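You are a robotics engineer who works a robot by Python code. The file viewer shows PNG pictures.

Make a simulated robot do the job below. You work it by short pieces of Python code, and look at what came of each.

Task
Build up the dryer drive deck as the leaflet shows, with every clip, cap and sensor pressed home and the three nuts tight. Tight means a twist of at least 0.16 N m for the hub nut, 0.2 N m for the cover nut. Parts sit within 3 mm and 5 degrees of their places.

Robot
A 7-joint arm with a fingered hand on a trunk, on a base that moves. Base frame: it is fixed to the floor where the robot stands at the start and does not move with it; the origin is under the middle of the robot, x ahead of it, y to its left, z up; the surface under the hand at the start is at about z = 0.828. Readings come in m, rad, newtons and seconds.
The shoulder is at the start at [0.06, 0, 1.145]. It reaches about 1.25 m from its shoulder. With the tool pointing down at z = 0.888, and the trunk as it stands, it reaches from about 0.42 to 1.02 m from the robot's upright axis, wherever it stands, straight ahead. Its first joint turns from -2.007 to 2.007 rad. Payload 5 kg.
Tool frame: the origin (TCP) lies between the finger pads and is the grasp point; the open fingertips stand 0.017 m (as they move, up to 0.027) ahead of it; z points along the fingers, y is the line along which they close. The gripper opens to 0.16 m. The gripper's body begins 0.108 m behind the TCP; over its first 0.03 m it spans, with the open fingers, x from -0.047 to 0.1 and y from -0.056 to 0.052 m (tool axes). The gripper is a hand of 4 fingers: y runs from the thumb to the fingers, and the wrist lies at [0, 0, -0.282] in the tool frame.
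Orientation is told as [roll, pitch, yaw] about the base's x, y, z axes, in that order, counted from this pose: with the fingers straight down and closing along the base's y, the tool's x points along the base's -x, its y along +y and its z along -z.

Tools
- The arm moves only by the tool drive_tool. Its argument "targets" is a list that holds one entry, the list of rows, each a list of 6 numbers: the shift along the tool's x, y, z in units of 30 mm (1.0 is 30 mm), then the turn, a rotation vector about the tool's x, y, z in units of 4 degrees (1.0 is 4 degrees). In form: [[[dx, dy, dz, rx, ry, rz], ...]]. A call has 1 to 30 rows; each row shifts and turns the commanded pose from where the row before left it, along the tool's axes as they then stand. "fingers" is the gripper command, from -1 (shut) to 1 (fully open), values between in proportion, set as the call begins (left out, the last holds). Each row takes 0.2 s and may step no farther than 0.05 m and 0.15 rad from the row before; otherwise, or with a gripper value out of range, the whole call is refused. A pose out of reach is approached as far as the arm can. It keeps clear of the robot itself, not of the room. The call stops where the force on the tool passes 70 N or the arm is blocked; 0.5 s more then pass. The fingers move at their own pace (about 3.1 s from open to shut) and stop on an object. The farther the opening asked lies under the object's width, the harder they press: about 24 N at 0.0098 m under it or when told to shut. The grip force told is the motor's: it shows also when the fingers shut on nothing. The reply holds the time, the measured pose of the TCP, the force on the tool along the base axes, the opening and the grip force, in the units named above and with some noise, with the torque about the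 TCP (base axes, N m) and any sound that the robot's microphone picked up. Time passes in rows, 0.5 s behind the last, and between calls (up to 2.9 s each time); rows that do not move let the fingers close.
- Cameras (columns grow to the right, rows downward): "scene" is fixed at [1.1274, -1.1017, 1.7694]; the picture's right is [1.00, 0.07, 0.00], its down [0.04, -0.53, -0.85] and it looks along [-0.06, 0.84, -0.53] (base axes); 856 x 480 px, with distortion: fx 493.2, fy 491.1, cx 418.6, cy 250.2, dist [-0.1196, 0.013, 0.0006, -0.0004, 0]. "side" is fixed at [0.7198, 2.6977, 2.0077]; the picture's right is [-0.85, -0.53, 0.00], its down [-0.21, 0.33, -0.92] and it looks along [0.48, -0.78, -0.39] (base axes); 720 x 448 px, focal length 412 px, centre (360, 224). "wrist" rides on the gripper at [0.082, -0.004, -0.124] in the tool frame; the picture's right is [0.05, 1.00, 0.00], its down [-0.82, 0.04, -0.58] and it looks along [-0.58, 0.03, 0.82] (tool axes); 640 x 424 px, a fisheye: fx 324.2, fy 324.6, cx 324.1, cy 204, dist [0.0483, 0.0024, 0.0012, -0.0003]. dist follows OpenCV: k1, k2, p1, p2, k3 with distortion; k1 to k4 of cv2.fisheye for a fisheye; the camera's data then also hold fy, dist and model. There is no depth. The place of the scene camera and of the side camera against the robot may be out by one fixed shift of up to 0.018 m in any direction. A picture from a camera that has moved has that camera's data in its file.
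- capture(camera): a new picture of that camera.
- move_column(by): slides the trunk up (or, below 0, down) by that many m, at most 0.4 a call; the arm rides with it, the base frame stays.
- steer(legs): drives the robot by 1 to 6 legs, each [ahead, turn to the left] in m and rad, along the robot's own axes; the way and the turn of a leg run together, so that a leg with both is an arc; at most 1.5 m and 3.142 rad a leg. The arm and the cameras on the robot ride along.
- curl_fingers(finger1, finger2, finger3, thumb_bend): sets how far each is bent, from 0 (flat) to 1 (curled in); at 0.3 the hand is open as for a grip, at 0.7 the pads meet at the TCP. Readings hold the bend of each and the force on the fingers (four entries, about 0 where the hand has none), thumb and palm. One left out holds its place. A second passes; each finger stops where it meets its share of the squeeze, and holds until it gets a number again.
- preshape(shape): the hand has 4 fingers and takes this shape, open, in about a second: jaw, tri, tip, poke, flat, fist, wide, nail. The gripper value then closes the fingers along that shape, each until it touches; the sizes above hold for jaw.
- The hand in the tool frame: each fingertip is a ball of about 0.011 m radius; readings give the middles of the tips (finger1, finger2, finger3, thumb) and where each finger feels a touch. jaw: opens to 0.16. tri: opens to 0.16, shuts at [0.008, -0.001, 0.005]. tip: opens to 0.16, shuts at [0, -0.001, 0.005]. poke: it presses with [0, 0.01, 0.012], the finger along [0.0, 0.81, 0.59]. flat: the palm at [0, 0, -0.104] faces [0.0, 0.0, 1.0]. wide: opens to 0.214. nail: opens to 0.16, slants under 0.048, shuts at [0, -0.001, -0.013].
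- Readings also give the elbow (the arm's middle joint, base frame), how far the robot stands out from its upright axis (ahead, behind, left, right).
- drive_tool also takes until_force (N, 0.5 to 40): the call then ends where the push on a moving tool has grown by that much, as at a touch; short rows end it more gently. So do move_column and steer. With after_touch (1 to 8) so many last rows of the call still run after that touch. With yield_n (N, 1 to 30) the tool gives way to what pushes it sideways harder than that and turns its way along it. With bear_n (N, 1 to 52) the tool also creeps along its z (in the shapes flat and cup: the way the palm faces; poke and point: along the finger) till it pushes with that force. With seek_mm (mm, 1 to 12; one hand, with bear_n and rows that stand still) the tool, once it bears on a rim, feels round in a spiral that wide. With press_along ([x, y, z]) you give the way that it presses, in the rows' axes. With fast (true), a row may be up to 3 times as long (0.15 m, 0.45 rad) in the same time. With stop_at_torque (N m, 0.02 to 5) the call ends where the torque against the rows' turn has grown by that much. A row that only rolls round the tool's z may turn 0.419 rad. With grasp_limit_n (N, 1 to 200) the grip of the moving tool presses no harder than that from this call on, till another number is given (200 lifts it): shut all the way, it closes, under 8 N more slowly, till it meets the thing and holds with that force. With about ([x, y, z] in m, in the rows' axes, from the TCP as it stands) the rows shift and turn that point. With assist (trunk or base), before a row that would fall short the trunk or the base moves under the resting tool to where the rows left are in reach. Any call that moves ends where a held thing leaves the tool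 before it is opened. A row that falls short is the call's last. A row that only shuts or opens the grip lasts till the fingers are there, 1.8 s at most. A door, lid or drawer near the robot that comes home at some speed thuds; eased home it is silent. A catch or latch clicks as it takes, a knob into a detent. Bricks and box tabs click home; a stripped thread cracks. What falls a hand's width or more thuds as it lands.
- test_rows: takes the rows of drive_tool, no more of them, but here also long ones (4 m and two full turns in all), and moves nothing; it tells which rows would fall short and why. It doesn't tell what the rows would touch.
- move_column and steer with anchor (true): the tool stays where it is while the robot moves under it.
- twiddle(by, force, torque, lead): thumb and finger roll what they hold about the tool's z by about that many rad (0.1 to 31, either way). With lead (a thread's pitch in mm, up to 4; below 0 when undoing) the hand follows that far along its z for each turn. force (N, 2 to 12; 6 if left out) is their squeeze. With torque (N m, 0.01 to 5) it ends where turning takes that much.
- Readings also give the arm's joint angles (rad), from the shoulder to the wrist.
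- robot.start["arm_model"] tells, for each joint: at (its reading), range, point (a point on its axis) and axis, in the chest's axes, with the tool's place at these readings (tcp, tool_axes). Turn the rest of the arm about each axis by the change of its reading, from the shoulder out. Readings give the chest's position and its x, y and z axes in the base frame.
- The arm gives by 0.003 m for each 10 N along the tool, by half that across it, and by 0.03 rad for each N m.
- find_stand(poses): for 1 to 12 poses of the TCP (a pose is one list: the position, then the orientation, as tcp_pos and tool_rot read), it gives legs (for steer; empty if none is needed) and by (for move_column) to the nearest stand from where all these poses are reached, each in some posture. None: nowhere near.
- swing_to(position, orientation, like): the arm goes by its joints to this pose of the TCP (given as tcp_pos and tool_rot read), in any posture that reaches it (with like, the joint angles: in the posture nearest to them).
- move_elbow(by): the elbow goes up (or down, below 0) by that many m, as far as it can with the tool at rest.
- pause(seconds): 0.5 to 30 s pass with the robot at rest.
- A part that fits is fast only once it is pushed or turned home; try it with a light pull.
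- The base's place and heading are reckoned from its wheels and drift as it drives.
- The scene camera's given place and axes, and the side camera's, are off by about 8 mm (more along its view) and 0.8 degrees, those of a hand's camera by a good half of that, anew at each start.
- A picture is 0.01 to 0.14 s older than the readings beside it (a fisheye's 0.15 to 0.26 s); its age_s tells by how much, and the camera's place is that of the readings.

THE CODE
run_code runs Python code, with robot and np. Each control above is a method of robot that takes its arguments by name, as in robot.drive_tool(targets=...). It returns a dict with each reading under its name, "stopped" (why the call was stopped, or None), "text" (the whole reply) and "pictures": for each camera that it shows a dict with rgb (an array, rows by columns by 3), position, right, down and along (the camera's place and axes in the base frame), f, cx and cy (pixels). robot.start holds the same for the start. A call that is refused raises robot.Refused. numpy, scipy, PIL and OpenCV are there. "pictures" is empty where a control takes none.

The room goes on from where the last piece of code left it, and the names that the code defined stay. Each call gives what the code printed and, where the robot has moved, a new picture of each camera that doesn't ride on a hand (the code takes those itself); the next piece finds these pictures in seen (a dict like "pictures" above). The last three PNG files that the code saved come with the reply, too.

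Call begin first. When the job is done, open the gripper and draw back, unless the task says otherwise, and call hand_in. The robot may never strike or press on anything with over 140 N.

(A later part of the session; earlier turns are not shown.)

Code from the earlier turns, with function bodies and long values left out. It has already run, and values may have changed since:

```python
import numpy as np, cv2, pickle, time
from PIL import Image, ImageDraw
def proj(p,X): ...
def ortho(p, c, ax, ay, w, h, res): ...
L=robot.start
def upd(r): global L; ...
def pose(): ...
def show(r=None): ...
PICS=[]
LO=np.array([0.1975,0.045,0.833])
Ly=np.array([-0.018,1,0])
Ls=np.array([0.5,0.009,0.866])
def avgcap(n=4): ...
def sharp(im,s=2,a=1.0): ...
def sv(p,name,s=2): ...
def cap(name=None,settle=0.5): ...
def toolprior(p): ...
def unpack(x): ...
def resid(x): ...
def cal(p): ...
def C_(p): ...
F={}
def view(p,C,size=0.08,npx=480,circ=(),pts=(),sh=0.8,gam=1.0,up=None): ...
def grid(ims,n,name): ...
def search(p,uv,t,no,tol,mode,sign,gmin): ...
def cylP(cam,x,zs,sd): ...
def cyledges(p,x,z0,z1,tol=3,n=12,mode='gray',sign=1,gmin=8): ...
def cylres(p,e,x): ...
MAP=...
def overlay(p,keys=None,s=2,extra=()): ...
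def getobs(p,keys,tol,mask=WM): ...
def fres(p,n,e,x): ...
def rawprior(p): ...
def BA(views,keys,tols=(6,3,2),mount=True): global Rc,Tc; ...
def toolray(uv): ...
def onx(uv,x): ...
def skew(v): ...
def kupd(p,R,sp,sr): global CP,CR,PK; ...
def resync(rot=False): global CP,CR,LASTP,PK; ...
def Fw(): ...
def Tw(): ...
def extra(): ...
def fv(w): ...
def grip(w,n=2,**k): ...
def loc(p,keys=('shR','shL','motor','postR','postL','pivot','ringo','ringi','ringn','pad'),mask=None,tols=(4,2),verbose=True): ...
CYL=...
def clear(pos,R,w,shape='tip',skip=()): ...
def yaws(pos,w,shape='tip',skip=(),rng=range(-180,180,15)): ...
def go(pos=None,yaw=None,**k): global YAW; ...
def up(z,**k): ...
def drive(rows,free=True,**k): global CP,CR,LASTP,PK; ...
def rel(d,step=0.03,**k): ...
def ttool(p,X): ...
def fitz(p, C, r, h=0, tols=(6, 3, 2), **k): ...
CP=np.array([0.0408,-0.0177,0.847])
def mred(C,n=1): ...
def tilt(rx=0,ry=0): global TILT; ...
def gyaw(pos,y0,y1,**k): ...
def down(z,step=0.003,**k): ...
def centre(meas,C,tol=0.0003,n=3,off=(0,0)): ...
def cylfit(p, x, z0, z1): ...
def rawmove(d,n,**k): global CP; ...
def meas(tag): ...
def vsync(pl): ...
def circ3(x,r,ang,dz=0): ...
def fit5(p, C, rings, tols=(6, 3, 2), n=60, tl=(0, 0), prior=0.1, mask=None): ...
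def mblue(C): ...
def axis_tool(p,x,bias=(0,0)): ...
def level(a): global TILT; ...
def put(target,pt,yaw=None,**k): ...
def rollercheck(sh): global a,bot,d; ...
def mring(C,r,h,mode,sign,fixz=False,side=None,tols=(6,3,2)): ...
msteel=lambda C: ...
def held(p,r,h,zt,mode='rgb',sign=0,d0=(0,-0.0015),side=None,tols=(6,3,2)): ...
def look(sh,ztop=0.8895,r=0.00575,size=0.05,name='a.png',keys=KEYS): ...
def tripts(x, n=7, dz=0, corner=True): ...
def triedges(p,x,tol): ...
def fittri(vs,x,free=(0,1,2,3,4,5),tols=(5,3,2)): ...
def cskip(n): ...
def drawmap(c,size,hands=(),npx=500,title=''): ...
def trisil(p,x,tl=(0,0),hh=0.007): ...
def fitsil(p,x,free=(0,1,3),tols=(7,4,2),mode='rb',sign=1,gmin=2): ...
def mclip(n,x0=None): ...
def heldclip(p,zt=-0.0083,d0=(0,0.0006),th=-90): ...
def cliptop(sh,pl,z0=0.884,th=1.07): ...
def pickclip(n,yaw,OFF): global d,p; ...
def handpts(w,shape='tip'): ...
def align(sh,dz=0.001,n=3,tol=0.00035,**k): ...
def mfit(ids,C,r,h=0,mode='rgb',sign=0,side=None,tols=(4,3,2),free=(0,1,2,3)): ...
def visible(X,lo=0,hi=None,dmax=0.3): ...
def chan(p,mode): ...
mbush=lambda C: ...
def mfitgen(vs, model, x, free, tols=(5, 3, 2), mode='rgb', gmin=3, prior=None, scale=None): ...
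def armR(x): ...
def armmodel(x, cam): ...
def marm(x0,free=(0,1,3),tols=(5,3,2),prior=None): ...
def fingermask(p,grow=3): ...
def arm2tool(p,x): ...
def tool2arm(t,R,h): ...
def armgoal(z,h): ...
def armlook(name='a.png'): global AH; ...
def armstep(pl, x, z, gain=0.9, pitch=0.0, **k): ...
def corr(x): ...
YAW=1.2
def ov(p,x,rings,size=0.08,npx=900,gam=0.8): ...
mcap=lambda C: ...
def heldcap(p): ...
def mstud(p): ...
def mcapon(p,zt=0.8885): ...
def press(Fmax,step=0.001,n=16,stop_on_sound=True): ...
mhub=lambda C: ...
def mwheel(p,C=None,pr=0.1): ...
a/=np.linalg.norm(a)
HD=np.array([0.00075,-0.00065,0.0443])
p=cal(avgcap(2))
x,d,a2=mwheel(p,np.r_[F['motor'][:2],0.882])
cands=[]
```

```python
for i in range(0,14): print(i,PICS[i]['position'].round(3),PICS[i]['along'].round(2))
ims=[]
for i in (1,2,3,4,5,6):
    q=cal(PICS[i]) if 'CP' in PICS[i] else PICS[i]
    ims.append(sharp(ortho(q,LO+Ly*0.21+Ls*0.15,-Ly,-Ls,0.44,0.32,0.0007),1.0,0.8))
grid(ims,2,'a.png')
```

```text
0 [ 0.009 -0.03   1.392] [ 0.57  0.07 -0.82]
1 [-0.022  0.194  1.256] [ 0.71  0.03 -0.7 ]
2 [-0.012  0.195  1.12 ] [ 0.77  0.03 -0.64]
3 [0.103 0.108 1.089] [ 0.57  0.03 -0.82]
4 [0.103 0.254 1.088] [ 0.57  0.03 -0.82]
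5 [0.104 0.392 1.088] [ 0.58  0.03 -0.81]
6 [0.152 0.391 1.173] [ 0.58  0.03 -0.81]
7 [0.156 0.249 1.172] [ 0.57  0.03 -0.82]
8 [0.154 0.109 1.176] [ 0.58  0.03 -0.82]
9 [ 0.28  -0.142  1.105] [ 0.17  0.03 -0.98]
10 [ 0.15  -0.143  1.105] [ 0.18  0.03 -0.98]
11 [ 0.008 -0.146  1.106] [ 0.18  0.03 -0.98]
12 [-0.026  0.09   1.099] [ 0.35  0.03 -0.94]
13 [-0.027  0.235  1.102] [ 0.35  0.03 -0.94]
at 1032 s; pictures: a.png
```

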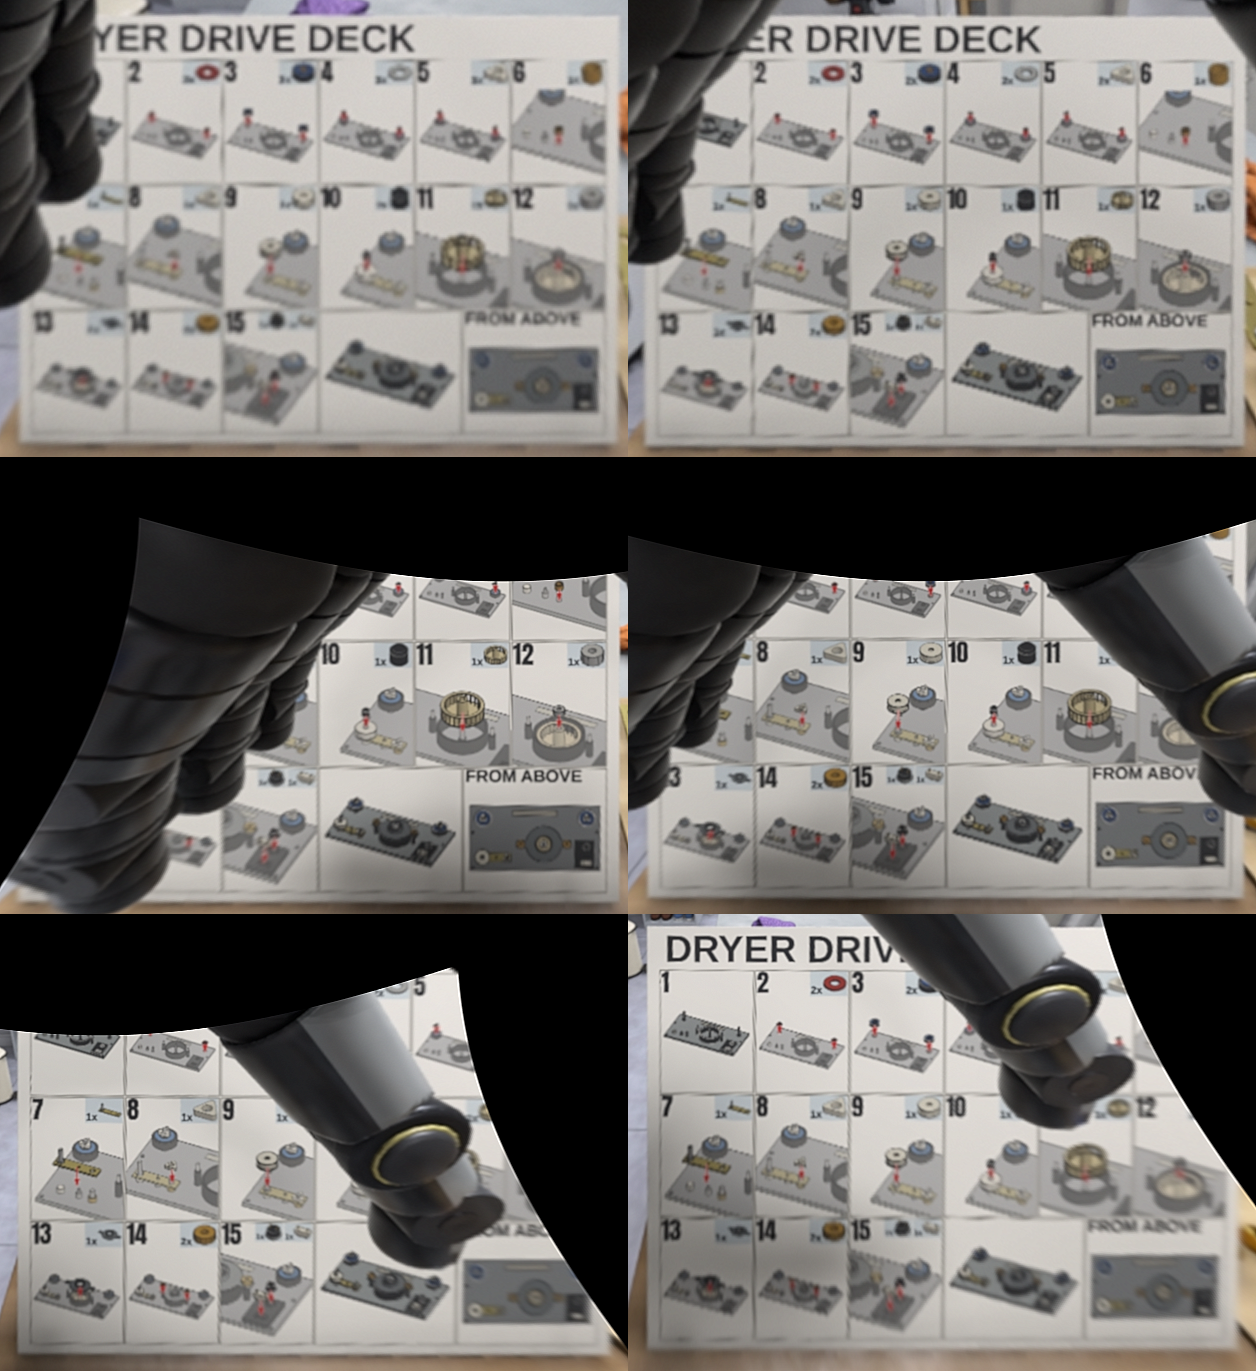

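```python
up(0.94)
yaws([0.2708,-0.2532,0.8455],0.04,'tip',skip=('hubnut',),rng=range(-180,105,15))
go([0.10,-0.1,0.94],yaw=45)
go([0.2708,-0.2532,0.92],yaw=0); go([0.2708,-0.2532,0.885]); show()
p=cal(avgcap(3)); n1=p['id']; im1=view(p,F['hubnut'],0.05,600,gam=0.9)
up(0.90); go(None,yaw=85); go([0.2708,-0.2532,0.875]); show()
p=cal(avgcap(3)); n2=p['id']; im2=view(p,F['hubnut'],0.05,600,gam=0.9)
x=mfit([n1,n2],F['hubnut'],0.0125,mode='rb',sign=1,side='far')
x=mfit([n1,n2],F['hubnut'],0.004,mode='gray',sign=1)
grid([im1,im2],2,'a.png')
```

```text
-180:6(stat) -165:8(stat) -150:14 -135:23 -120:18 -105:-1(cover) -90:-1(cover) -75:-11(collar) -60:-10(collar) -45:-11(collar) -30:-11(collar) -15:-1(cover) 0:2(cover) 15:1(stat) 30:3(stat) 45:18 60:34 75:28 90:21
t 1038.5 pos [ 0.2696 -0.2526  0.8859] rpy [-0.1  0.2  0.1] F [0.2 0.2 0.1] T [ 0.01  0.01 -0.01] w 0.0382 g 0.0 stop None
t 1042.8 pos [ 0.2712 -0.2545  0.8766] rpy [ 0.1  0.1 85.1] F [-1.2 -0.4  0.2] T [ 0.   -0.01  0.  ] w 0.0382 g 0.0 stop None
[ 270.77 -253.75  841.85   13.39] 0.28 52
[ 271.49 -253.27  841.43    4.6 ] 0.27 96
at 1043 s; pictures: scene, side, a.png
```

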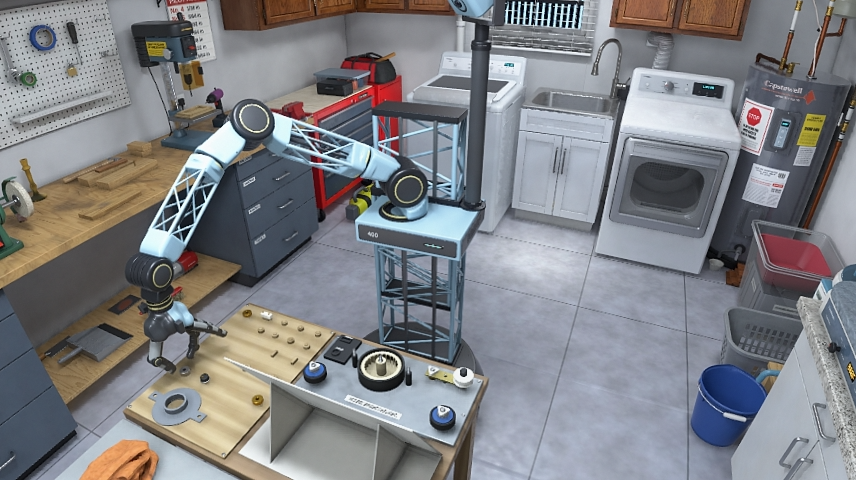

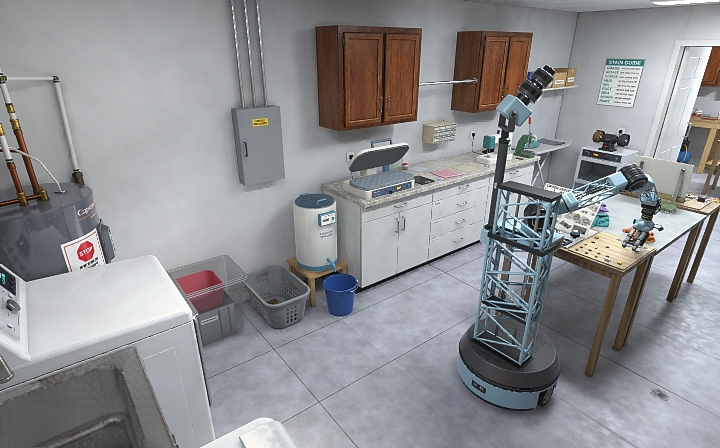

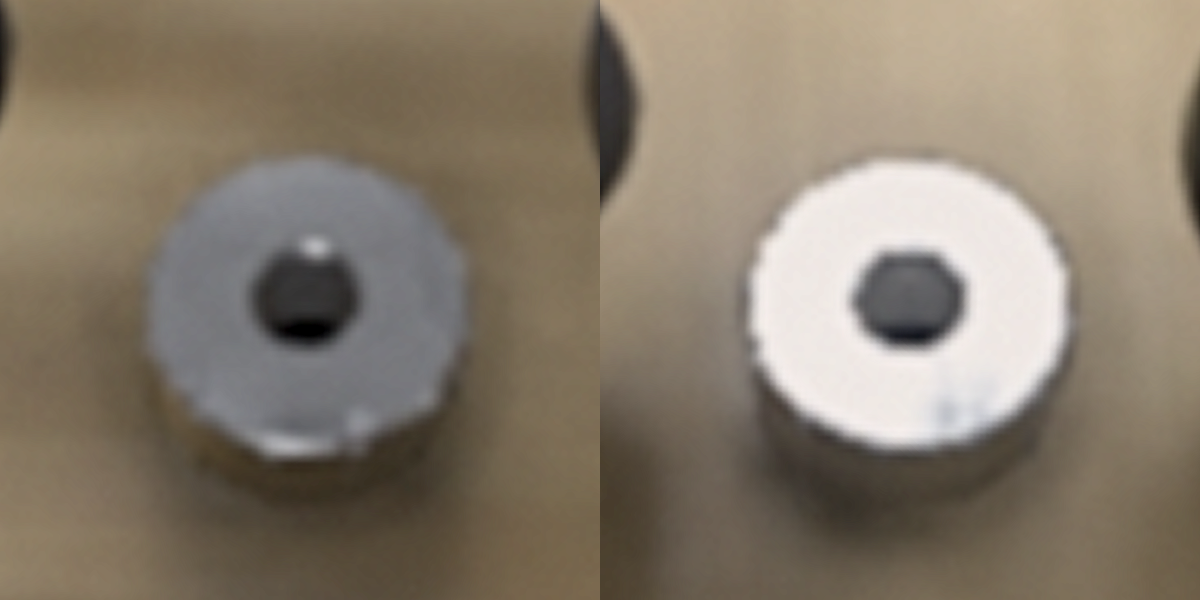

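```python
F['hubnut']=np.array([0.2713,-0.2534,0.8415])
mnut=lambda C:mring(F['hubnut'],0.0046,0,'gray',1,fixz=True,tols=(5,3,2))
go(None,yaw=75); grip(0.041,n=2)
OFF=(0.0003,-0.0012)
p,d=centre(mnut,None,tol=0.0005,off=OFF,n=2)
r=down(0.852,0.003,until_force=2.5); show()
p,d=centre(mnut,None,tol=0.0004,off=OFF,n=4)
down(0.840,0.001,until_force=3);show();extra()
p,d=mnut(None);extra();sv(p,'a.png')
```

```text
r 4.6 in tool [-0.15  0.44 33.74] world [ 0.2706 -0.2532  0.8415] 0.09 48
r 4.59 in tool [ 0.64 -1.52 33.4 ] world [ 0.2707 -0.2536  0.8415] 0.07 48
t 1048.2 pos [ 0.2693 -0.253   0.8519] rpy [ 0.1  0.1 75. ] F [ 0.2 -0.5  0.7] T [-0.01 -0.    0.03] w 0.0418 g 0.0 stop None
r 4.81 in tool [ 0.12 -1.73 10.22] world [ 0.2711 -0.2536  0.8415] 0.08 48
r 4.82 in tool [ 0.19 -0.95  9.97] world [ 0.2712 -0.2531  0.8415] 0.1 48
STOP stopped in row 8: the force on the tool changed by as much as was asked; the commanded pose now lies on the row's line, as far along as the tool got
t 1052.1 pos [ 0.2698 -0.253   0.847 ] rpy [ 0.1  0.2 74.8] F [-0.2 -1.   0.7] T [-0.01 -0.03  0.  ] w 0.0422 g 0.1 stop stopped in row 8: the force on the tool changed by as much as was asked; the commanded pose now lies on the row's line, as far along as the tool got
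    finger forces: [0.0, 0.0, 0.0, 0.1, 1.0, 0.0] | fingertips: [[0.0295, 0.1253, -0.0151], [-0.0004, 0.0309, 0.0061], [-0.0297, 0.1239, -0.0141], [0.0001, -0.0344, 0.0044]] | touch: [-, -, -, [-0.002, -0.0378, 0.0187]] | stopped in row 8: the force on the tool changed by as much as was asked; the commanded pose now lies on the row's line, as far along as the tool got
r 4.88 in tool [-0.32 -0.47  5.49] world [ 0.2708 -0.2526  0.8415] 0.1 48
    finger forces: [0.0, 0.0, 0.0, 0.1, 0.9, 0.0] | fingertips: [[0.0295, 0.1253, -0.0151], [-0.0004, 0.0309, 0.0061], [-0.0297, 0.1239, -0.0141], [-0.0002, -0.0328, 0.004]] | touch: [-, -, -, [-0.0015, -0.038, 0.019]]
at 1053 s; pictures: scene, side, a.png
```

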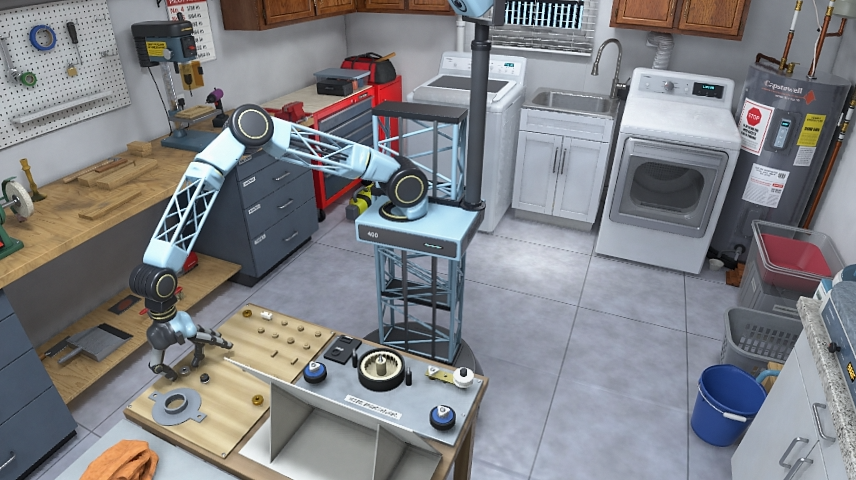

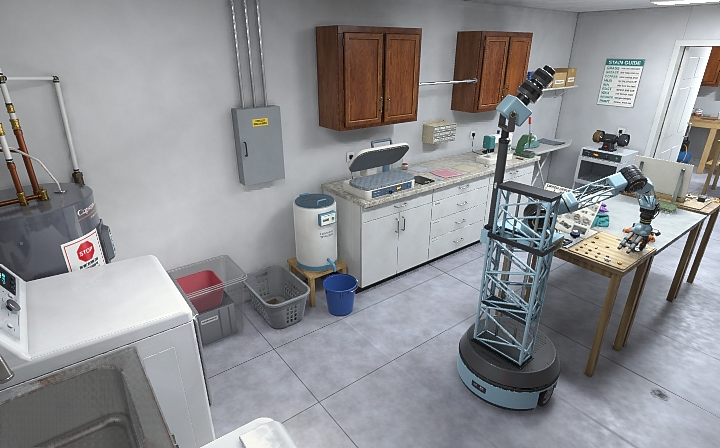

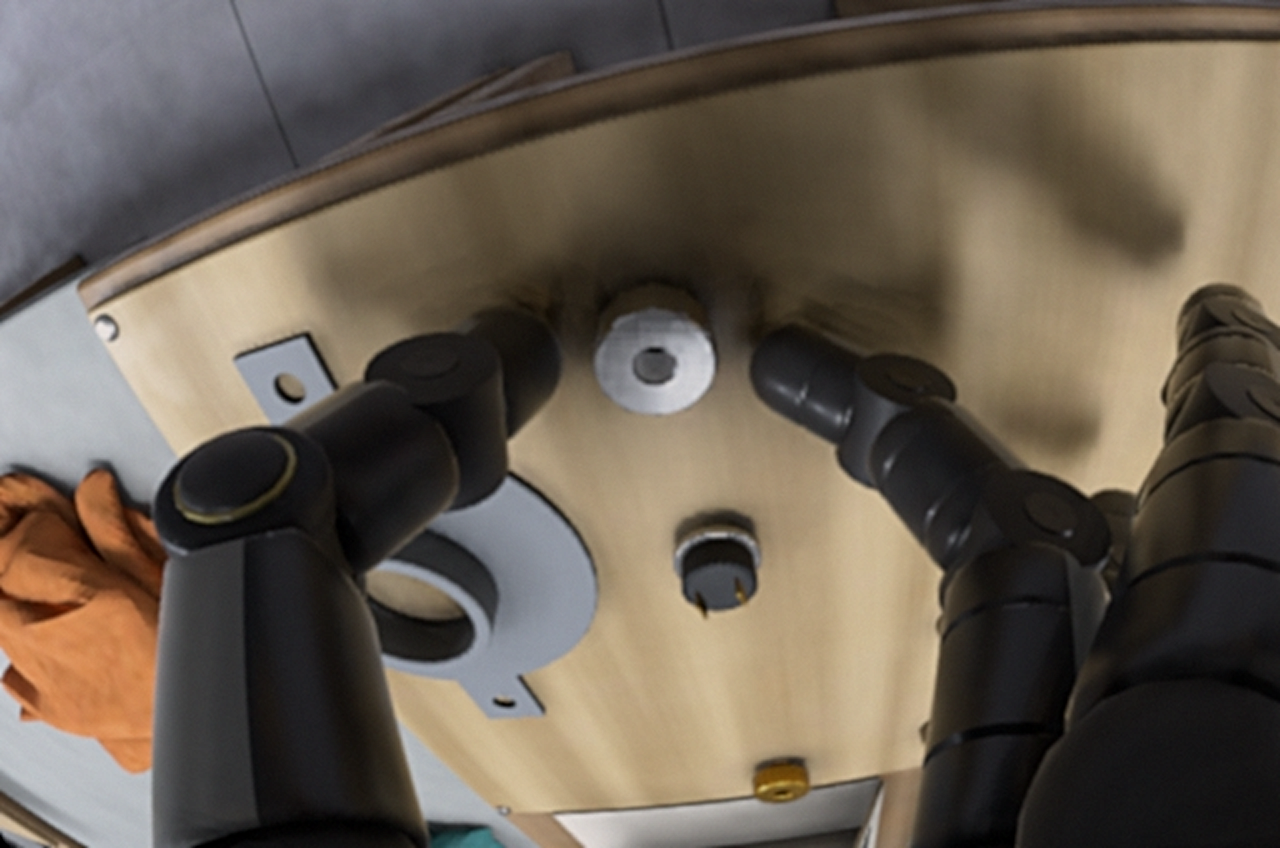

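```python
rel([0,0,-0.0018],free=False); show(); extra()
drive([[0]*6]*8,fingers=-1,grasp_limit_n=5,free=False); show(); extra()
p0=cal(cap(settle=0))
rel([0,0,0.012],step=0.004); upd(robot.pause(seconds=0.6)); show(); extra()
p=cal(avgcap())
grid([view(q,q['t']+q['Rt']@[0,0,0.006],0.06,600,gam=0.8) for q in(p0,p)],2,'a.png')
```

```text
t 1053.0 pos [ 0.2689 -0.2523  0.8468] rpy [-0.1  0.1 74.9] F [0.5 0.6 2.3] T [-0.   -0.08 -0.04] w 0.0419 g 0.1 stop None
    finger forces: [0.0, 0.5, 0.0, 0.1, 2.5, 0.1] | fingertips: [[0.0295, 0.1253, -0.0151], [-0.0004, 0.0309, 0.0061], [-0.0297, 0.1239, -0.0141], [-0.0002, -0.0328, 0.004]] | touch: [-, [-0.0034, 0.0305, 0.0185], -, [-0.0009, -0.0371, 0.0193]]
t 1055.1 pos [ 0.2706 -0.2533  0.847 ] rpy [-0.3  0.2 75. ] F [ 1.2 -0.5  4. ] T [-0.05 -0.1  -0.02] w 0.0245 g 5.0 stop None
    finger forces: [0.1, 3.9, 0.0, 0.0, 8.1, 0.1] | fingertips: [[0.0294, 0.1079, -0.0012], [-0.0006, 0.0214, 0.0059], [-0.0307, 0.1046, -0.0004], [0.0002, -0.0249, 0.0044]] | touch: [-, [0.0005, 0.0125, 0.006], -, [-0.0009, -0.0217, 0.0112]]
t 1056.9 pos [ 0.2699 -0.2517  0.8576] rpy [ 0.2  0.1 75. ] F [ 0.2 -0.5 -0.7] T [ 0.03 -0.01  0.  ] w 0.0234 g 4.9 stop None
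    finger forces: [0.0, 4.3, 0.0, 0.1, 4.2, 0.1] | fingertips: [[0.03, 0.105, 0.0004], [-0.0006, 0.0214, 0.0059], [-0.03, 0.1006, 0.0016], [-0.0002, -0.0235, 0.0045]] | touch: [-, [0.001, 0.0132, 0.0067], -, [-0.0011, -0.0141, 0.0041]]
at 1057 s; pictures: scene, side, a.png
```

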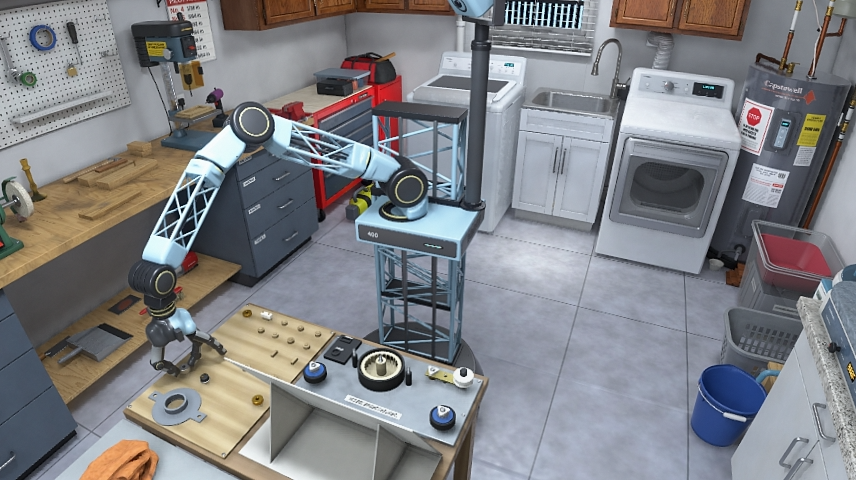

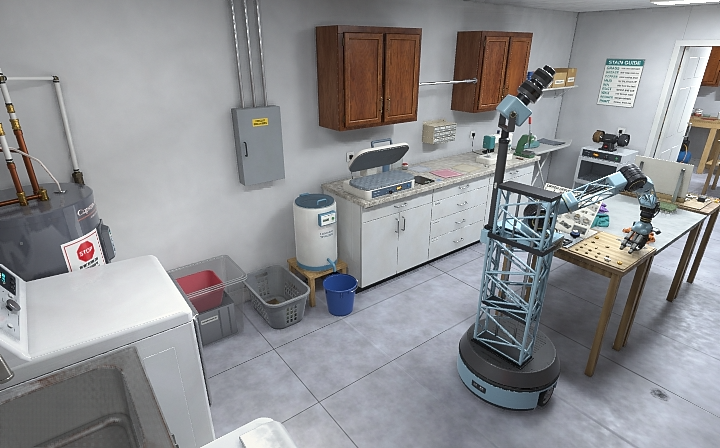

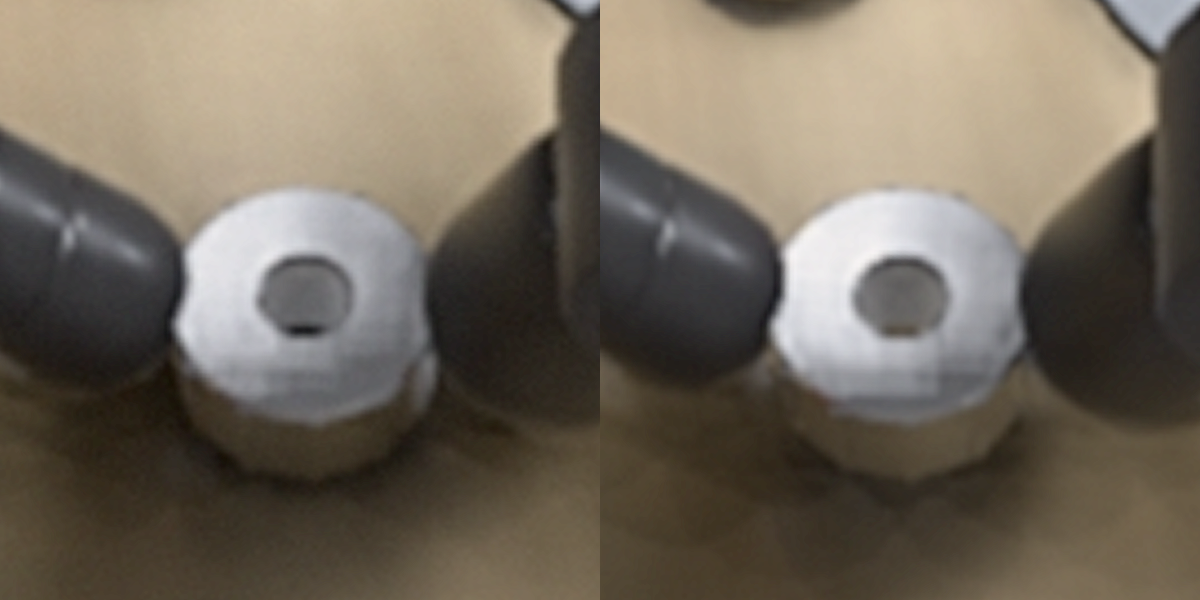

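```python
CYL.pop('hubnut',None)
def heldnut(p,zt=0.0052,r=0.0047):
    return held(p,r,0,zt,mode='gray',sign=1,d0=(0,-0.0005),tols=(4,2))
d=heldnut(p); HD=np.array([d[0],d[1],0.019])
up(0.95)
go([0.10,-0.05,0.95],yaw=85)
put([*F['motor'][:2],0.935],HD,yaw=95); show(); extra()
p=cal(avgcap(3)); sv(p,'w.png'); d=heldnut(p); HD=np.array([d[0],d[1],0.019])
KM=('postR','postL','ringo','ringn','rolL','rolR')
_=look('motor',ztop=0.897,r=0.004,size=0.06,keys=KM)
print(L['joint angles'], robot.start['arm_model'] if False else '')
print([ (j['range']) for j in robot.start['arm_model']['joints']] if 'joints' in robot.start['arm_model'] else robot.start['arm_model'])
```

```text
held r 4.85 [ 0.03 -0.13  5.2 ] 0.11 48
t 1063.4 pos [0.0468 0.2247 0.9547] rpy [ 0.  -0.1 94.9] F [-0.5  1.  -0.8] T [ 0.   -0.01  0.07] w 0.0239 g 5.4 stop None
    finger forces: [0.1, 4.5, 0.0, 0.1, 4.3, 0.1] | fingertips: [[0.0305, 0.1078, -0.0017], [-0.0006, 0.0214, 0.0059], [-0.03, 0.1006, 0.0016], [-0.0002, -0.0235, 0.0045]] | touch: [-, [0.001, 0.0121, 0.0066], -, [-0.0014, -0.0148, 0.0041]]
held r 4.28 [-0.86 -0.94  5.2 ] 0.69 43
loc [ 0.3   0.23  0.55  0.27 -0.21  0.89] [('ringo', 23), ('rolL', 41)]
part-post [ 1.62  1.11 39.99] in tool [ 0.18  0.77 58.99] tool-CP [0.24 0.12 0.72]
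[0.431, 0.557, 0.867, 2.131, -0.641, 0.735, -2.297] 
{'at': [0.77178, 0.37472, 0.41731, 1.72927, -0.1686, 1.07285, -1.87047], 'range': [[-1.95477, 1.95477], [-0.31416, 2.70526], [-2.56563, 2.56563], [0.03491, 2.56563], [-2.86234, 2.86234], [-2.00713, 2.00713], [-3.00197, 3.00197]], 'point': [[0.0599, 0.0001, -0.0999], [0.0599, 0.0001, 0.0001], [0.0992, -0.0382, 0.1394], [0.2294, -0.1405, 0.4502], [0.3705, -0.1916, 0.4172], [0.6336, -0.2727, 0.2677], [0.6337, -0.2726, 0.1977]], 'axis': [[0.0001, -0.0001, -1.0], [0.6975, 0.7166, 0.0], [0.2623, -0.2553, 0.9306], [0.3673, 0.9182, 0.1483], [0.8398, -0.2589, -0.4773], [0.2951, 0.9555, 0.0009], [0.0006, 0.0008, -1.0]], 'slides': [False, False, False, False, False, False, False], 'tcp': [0.6338, -0.2725, -0.014], 'tool_axes': [[-1.0, -0.0001, -0.0006], [-0.0001, 1.0, 0.0008], [0.0006, 0.0008, -1.0]]}
at 1064 s; pictures: scene, side, w.png, a.png
```

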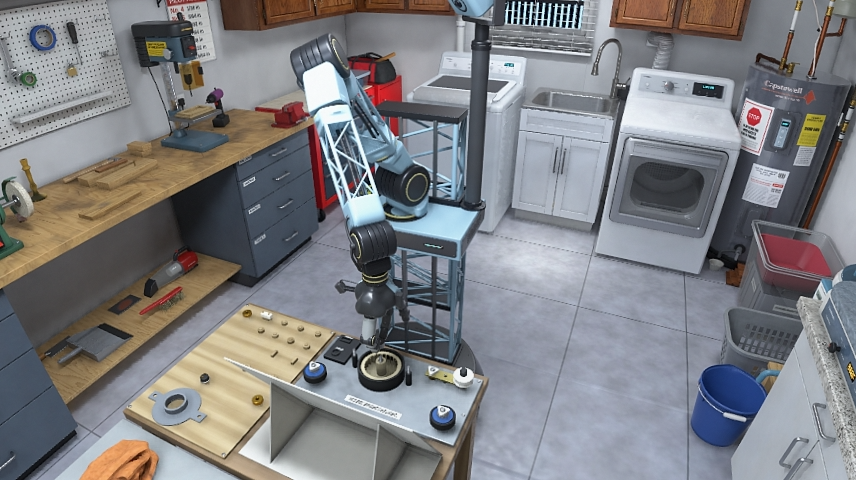

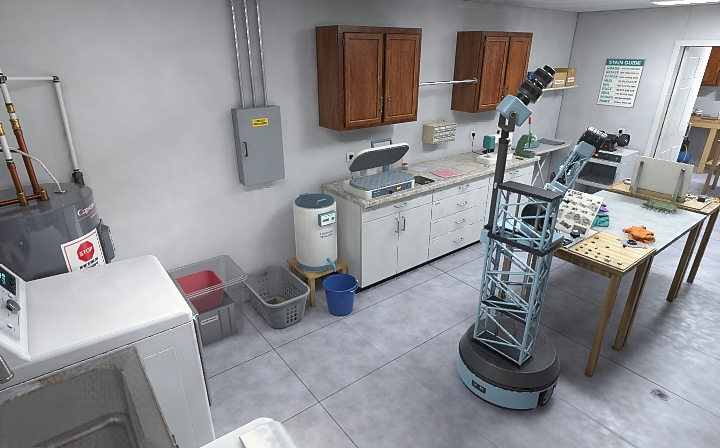

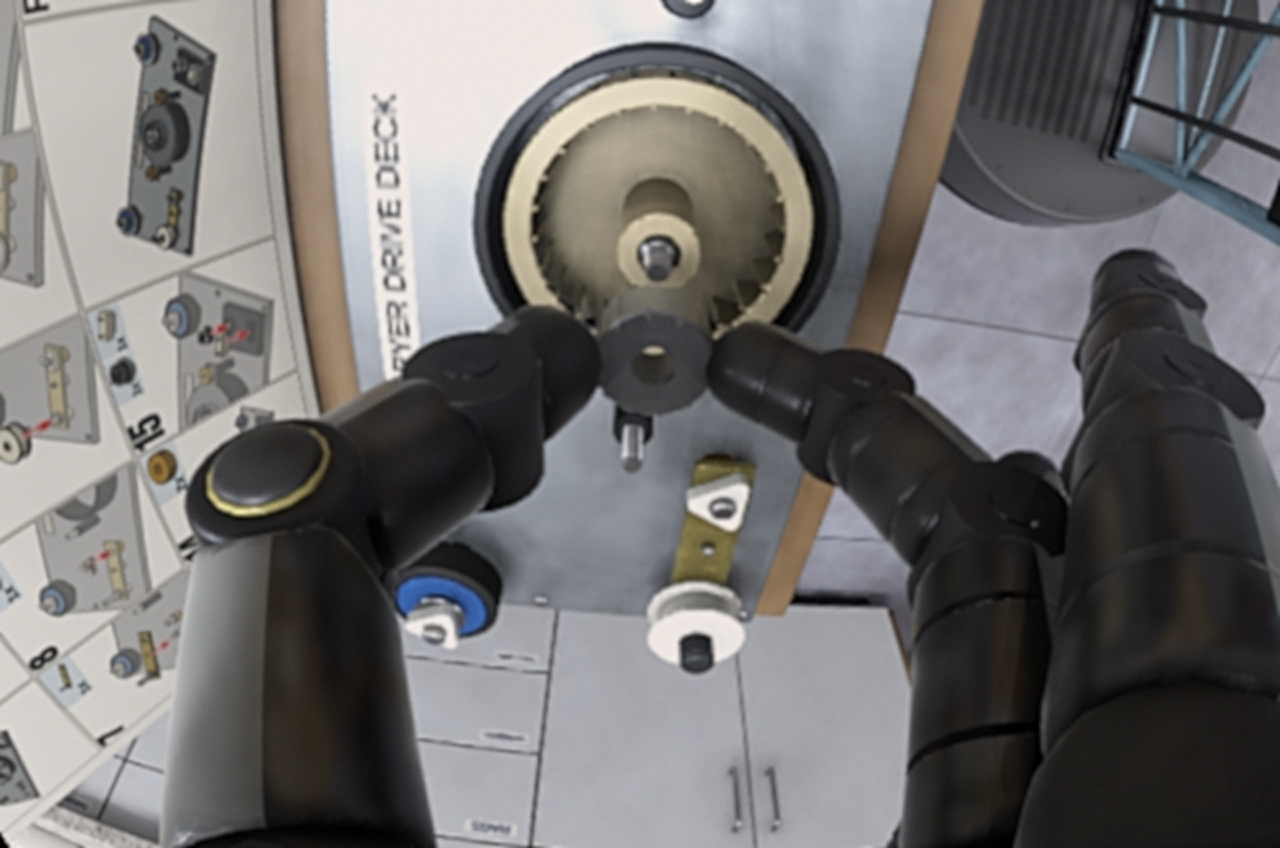

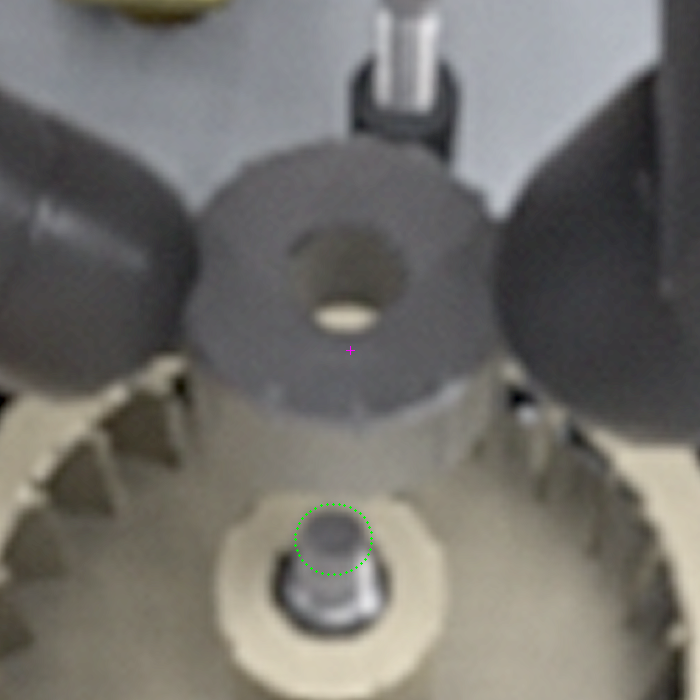

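```python
HD=np.array([0.0,-0.0002,0.019])
MAP['whr']=['circ',[*F['motor'][:2],0.8645,0.052],{'mode':'gray','sign':-1,'gmin':10}]
put([*F['motor'][:2],0.905],HD,yaw=110); show()
pl,W=align('motor',ztop=0.897,r=0.004,size=0.06,keys=KM)
for i in range(10):
    r=rel([0,0,-0.003],step=0.001,until_force=2.5,free=False); show()
    if r['stopped'] or np.linalg.norm(Fw())>3 or CP[2]<0.900: break
extra(); print('bottom z',pose()[0][2]-0.019)
p=cal(avgcap(2)); Image.fromarray(view(p,p['t']+p['Rt']@[0,0,0.012],0.06,700,gam=0.7)).save('b.png')
```

```text
t 1065.3 pos [0.0455 0.2243 0.9217] rpy [  0.1  -0.2 110.3] F [ 0.8  0.2 -0.6] T [-0.03 -0.01  0.  ] w 0.0239 g 5.2 stop None
loc [ 0.32 -0.01  0.03 -0.01 -0.08  0.4 ] [('postL', 10), ('ringo', 24)]
part-post [ 0.22 -0.33  7.5 ] in tool [-0.37 -0.12 26.51] tool-CP [ 0.42 -0.18 -0.28]
loc [ 0.52  0.59  0.29  0.28 -0.18  0.6 ] [('postL', 10), ('ringo', 24)]
part-post [-0.05  0.62  7.18] in tool [ 0.61 -0.05 26.18] tool-CP [0.43 0.51 0.25]
loc [ 0.    0.3  -0.12  0.06  0.03  0.52] [('postL', 10), ('ringo', 24)]
part-post [0.03 0.65 5.96] in tool [ 0.61  0.04 24.96] tool-CP [0.34 0.65 0.  ]
t 1068.7 pos [0.0445 0.2244 0.9184] rpy [  0.1  -0.2 110.1] F [-0.2  0.7 -0.7] T [-0.02  0.03  0.03] w 0.0239 g 5.3 stop None
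t 1070.0 pos [0.0446 0.225  0.9167] rpy [  0.1  -0.2 110.1] F [-1.  -0.1 -0.7] T [-0.04 -0.   -0.03] w 0.0239 g 5.4 stop None
t 1071.0 pos [0.0451 0.2252 0.9128] rpy [  0.1  -0.2 110.1] F [-0.2 -1.2 -0.1] T [-0.04 -0.    0.  ] w 0.0239 g 5.3 stop None
t 1072.1 pos [0.0455 0.2257 0.9103] rpy [  0.1  -0.2 110.1] F [-1.2 -1.4 -0.7] T [-0.02  0.03 -0.01] w 0.0239 g 5.1 stop None
STOP stopped in row 4: the force on the tool changed by as much as was asked; the commanded pose now lies on the row's line, as far along as the tool got
t 1073.7 pos [0.046  0.2256 0.9087] rpy [  0.1  -0.2 110.1] F [-0.5 -1.7  0.2] T [ 0.01  0.01 -0.01] w 0.024 g 5.5 stop stopped in row 4: the force on the tool changed by as much as was asked; the commanded pose now lies on the row's line, as far along as the tool got
    finger forces: [0.0, 4.9, 0.0, 0.1, 4.5, 0.0] | fingertips: [[0.0305, 0.1078, -0.0017], [-0.0006, 0.0214, 0.0059], [-0.03, 0.1006, 0.0016], [-0.0002, -0.0235, 0.0045]] | touch: [-, [0.0004, 0.0131, 0.006], -, [-0.0007, -0.0133, 0.0035]] | stopped in row 4: the force on the tool changed by as much as was asked; the commanded pose now lies on the row's line, as far along as the tool got
bottom z 0.8896999999999999
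at 1074 s; pictures: scene, side, a.png, b.png
```

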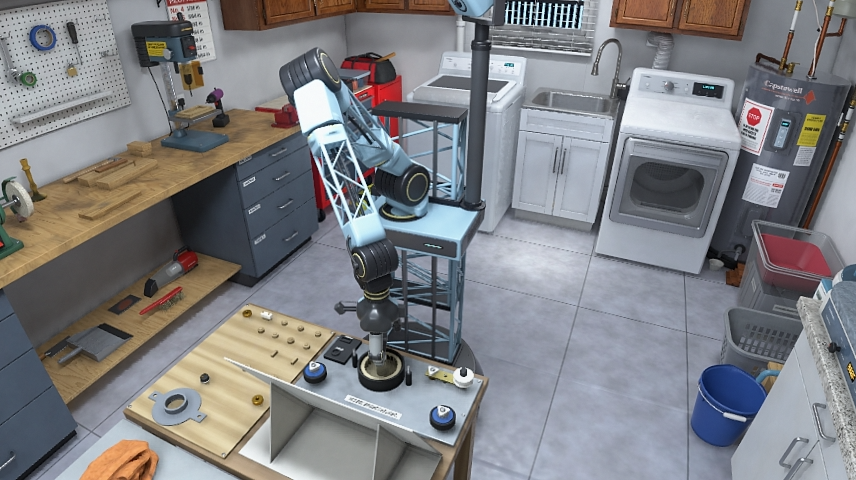

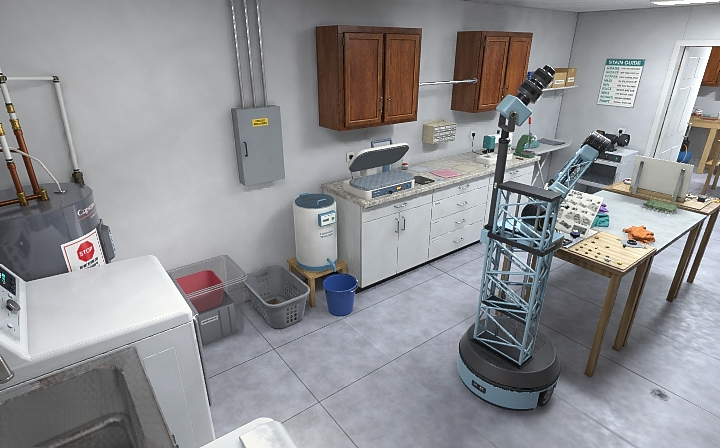

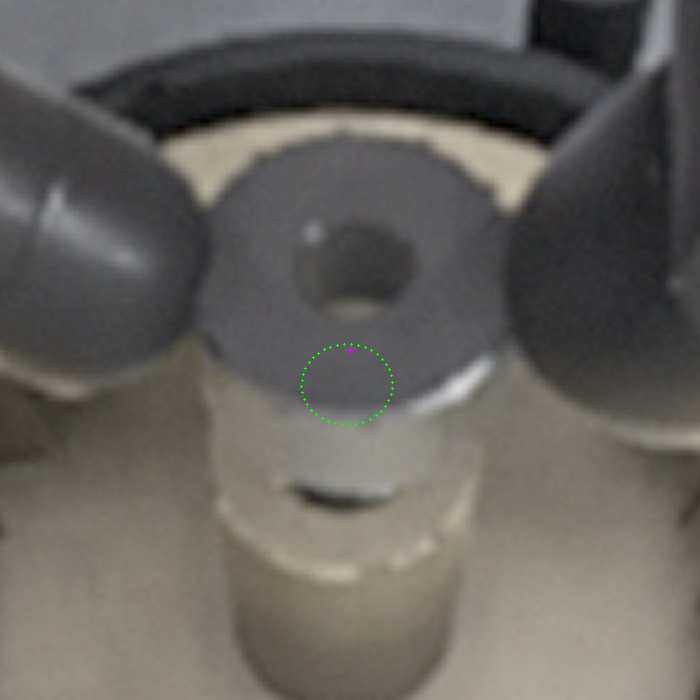

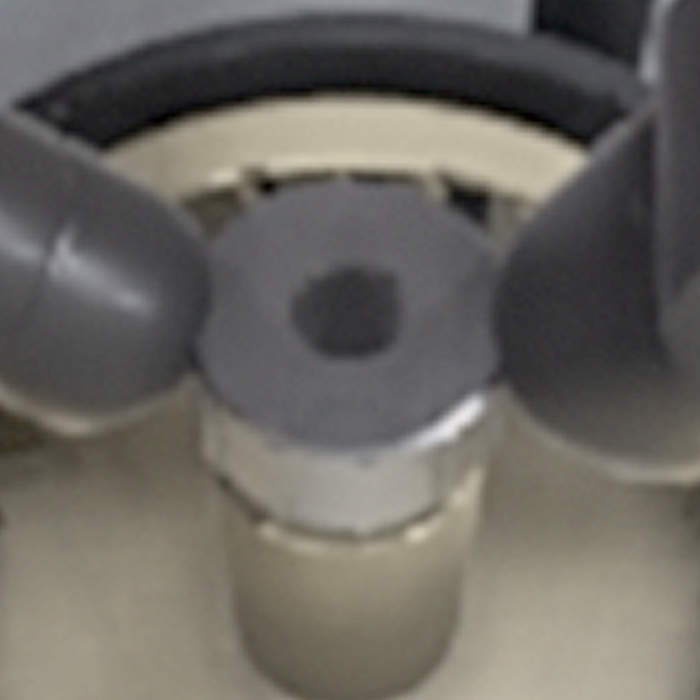

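```python
def yawnow():
    return YAW+((np.degrees(np.arctan2(-pose()[1][1,0],-pose()[1][0,0]))-YAW+180)%360-180)
def turn(deg,bear=2,tq=0.12,rate=8,**k):
    global YAW
    n=int(np.ceil(abs(deg)/rate));kw=dict(k)
    if bear: kw['bear_n']=bear
    if tq: kw['stop_at_torque']=tq
    y0=YAW
    r=drive([[0,0,0,0,0,deg/n/4]]*n+[[0]*6]*2,free=False,**kw)
    YAW=y0-deg if not r['stopped'] else y0-deg/2
    YAW=yawnow();p_,_=pose();t=L['text'];h=t[t.find('heard'):][:30].split('\n')[0] if 'heard' in t else ''
    print(f"yaw {YAW:.1f} pos {p_.round(4)} F {Fw().round(1)} T {Tw().round(3)} q7 {L['joint angles'][6]} ff {L['finger forces'][1]},{L['finger forces'][4]} {h} {r['stopped'] or ''}")
    return r
print(yawnow(),YAW)
rel([-0.0002,-0.0006,0],free=False); show()
for i in range(6):
    r=turn(45)
    if r['stopped'] or np.linalg.norm(Fw()[:2])>5: break
extra()
p=cal(avgcap(2)); Image.fromarray(view(p,p['t']+p['Rt']@[0,0,0.012],0.06,700,gam=0.7)).save('b.png')
```

```text
110.05836623610466 110
t 1074.5 pos [0.046  0.2257 0.9087] rpy [  0.1  -0.2 110.1] F [ 0.1 -2.2 -0.2] T [-0.04  0.02 -0.02] w 0.024 g 5.1 stop None
yaw 64.9 pos [0.046  0.2255 0.9085] F [ 0.6 -0.2  1.1] T [-0.007  0.05   0.   ] q7 -1.798 ff 4.1,4.4  
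yaw 20.2 pos [0.0459 0.2247 0.9072] F [2.1 0.1 0.6] T [0.   0.   0.03] q7 -1.182 ff 4.3,4.7  
yaw -24.9 pos [0.0458 0.2243 0.907 ] F [1.2 0.5 0.8] T [0.009 0.003 0.03 ] q7 -0.559 ff 5.1,3.8  
yaw -69.9 pos [0.0458 0.2247 0.9071] F [ 1.1 -0.4  0.8] T [ 0.038 -0.018  0.03 ] q7 0.049 ff 5.2,4.3  
yaw -115.1 pos [0.0453 0.2243 0.907 ] F [ 1.8 -0.1  1.3] T [ 0.026 -0.044  0.01 ] q7 0.667 ff 5.6,4.4  
yaw -159.7 pos [0.0455 0.224  0.9068] F [1.4 0.1 0.9] T [-0.003 -0.022  0.03 ] q7 1.274 ff 5.2,4.6  
    finger forces: [0.1, 5.2, 0.0, 0.0, 4.6, 0.0] | fingertips: [[0.0305, 0.1078, -0.0017], [-0.0003, 0.0222, 0.0059], [-0.03, 0.1006, 0.0016], [0.0, -0.0239, 0.0047]] | touch: [-, [-0.0006, 0.0136, 0.0056], -, [-0.0005, -0.0131, 0.0037]]
at 1086 s; pictures: scene, side, b.png
```

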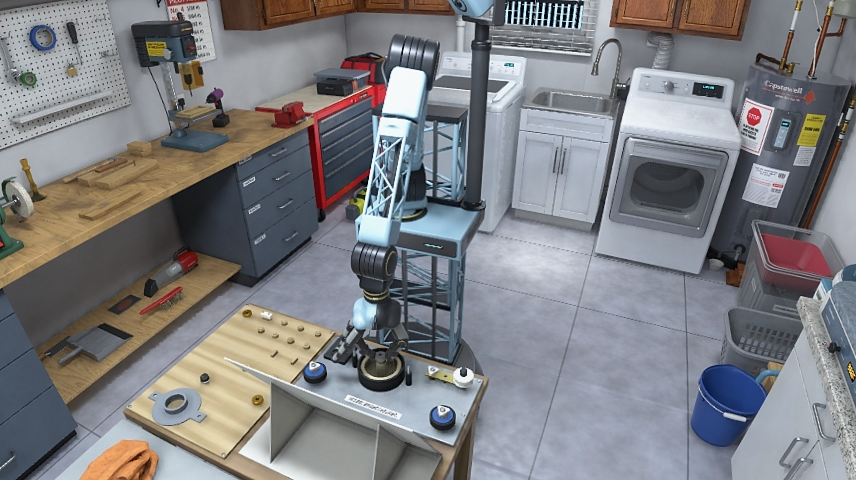

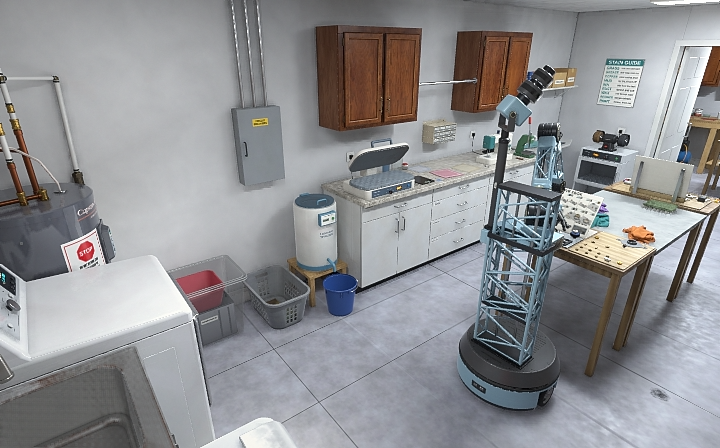

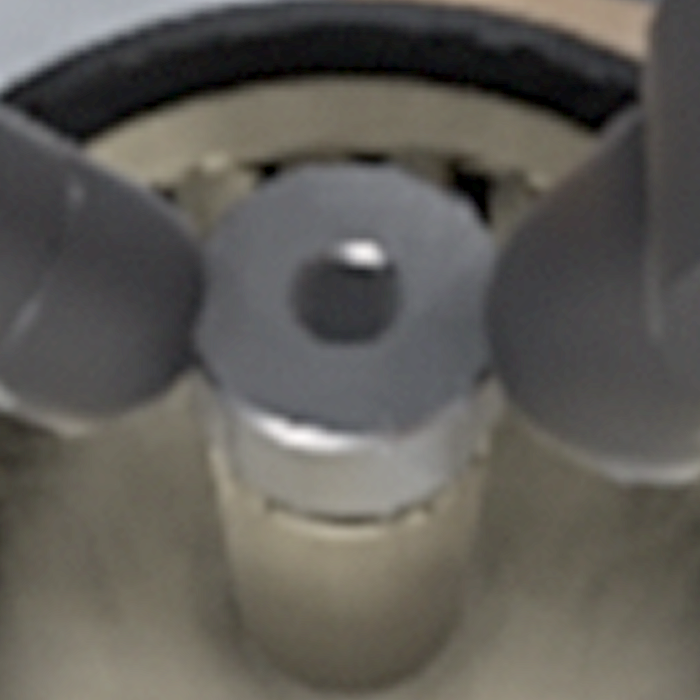

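```python
for i in range(2):
    r=turn(45)
    if r['stopped'] or np.linalg.norm(Fw()[:2])>5: break
upd(robot.pause(seconds=0.6)); show()
for i in range(3):
    r=drive([[0,0,-0.0006/0.03,0,0,0],[0]*6,[0]*6,[0]*6],free=False); show()
    if Fw()[2]<-2: break
extra()
p=cal(avgcap(2)); Image.fromarray(view(p,p['t']+p['Rt']@[0,0,0.012],0.06,700,gam=0.7)).save('b.png')
```

```text
yaw -205.1 pos [0.0458 0.2248 0.9062] F [ 1.9 -1.3  2.2] T [-0.013  0.006  0.03 ] q7 1.897 ff 5.2,4.6  
yaw -249.9 pos [0.0459 0.2249 0.9062] F [-0.3 -0.8  0.8] T [-0.029  0.022 -0.01 ] q7 2.525 ff 5.1,5.0  
t 1090.2 pos [0.0459 0.2249 0.9063] rpy [ -0.3   0.1 110.2] F [-0.  -1.2  0.4] T [-0.01  0.04  0.01] w 0.0235 g 5.0 stop None
t 1091.1 pos [0.0454 0.2248 0.9063] rpy [ -0.3   0.  110.2] F [2.  0.5 0. ] T [ 0.04 -0.01  0.03] w 0.0236 g 4.6 stop None
t 1092.0 pos [0.0453 0.225  0.9067] rpy [ -0.3   0.1 110.2] F [ 1.9 -2.4 -1.3] T [0.02 0.02 0.  ] w 0.0236 g 4.2 stop None
t 1092.9 pos [0.0453 0.2251 0.9067] rpy [ -0.3   0.1 110.2] F [ 1.1 -1.6 -1.6] T [-0.02  0.    0.05] w 0.0236 g 4.6 stop None
    finger forces: [0.1, 4.2, 0.1, 0.0, 5.2, 0.1] | fingertips: [[0.0305, 0.1078, -0.0017], [0.0006, 0.021, 0.006], [-0.03, 0.1006, 0.0016], [0.0, -0.0239, 0.0047]] | touch: [-, [-0.0002, 0.0128, 0.0057], -, [0.0014, -0.0143, 0.0037]]
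at 1093 s; pictures: scene, side, b.png
```

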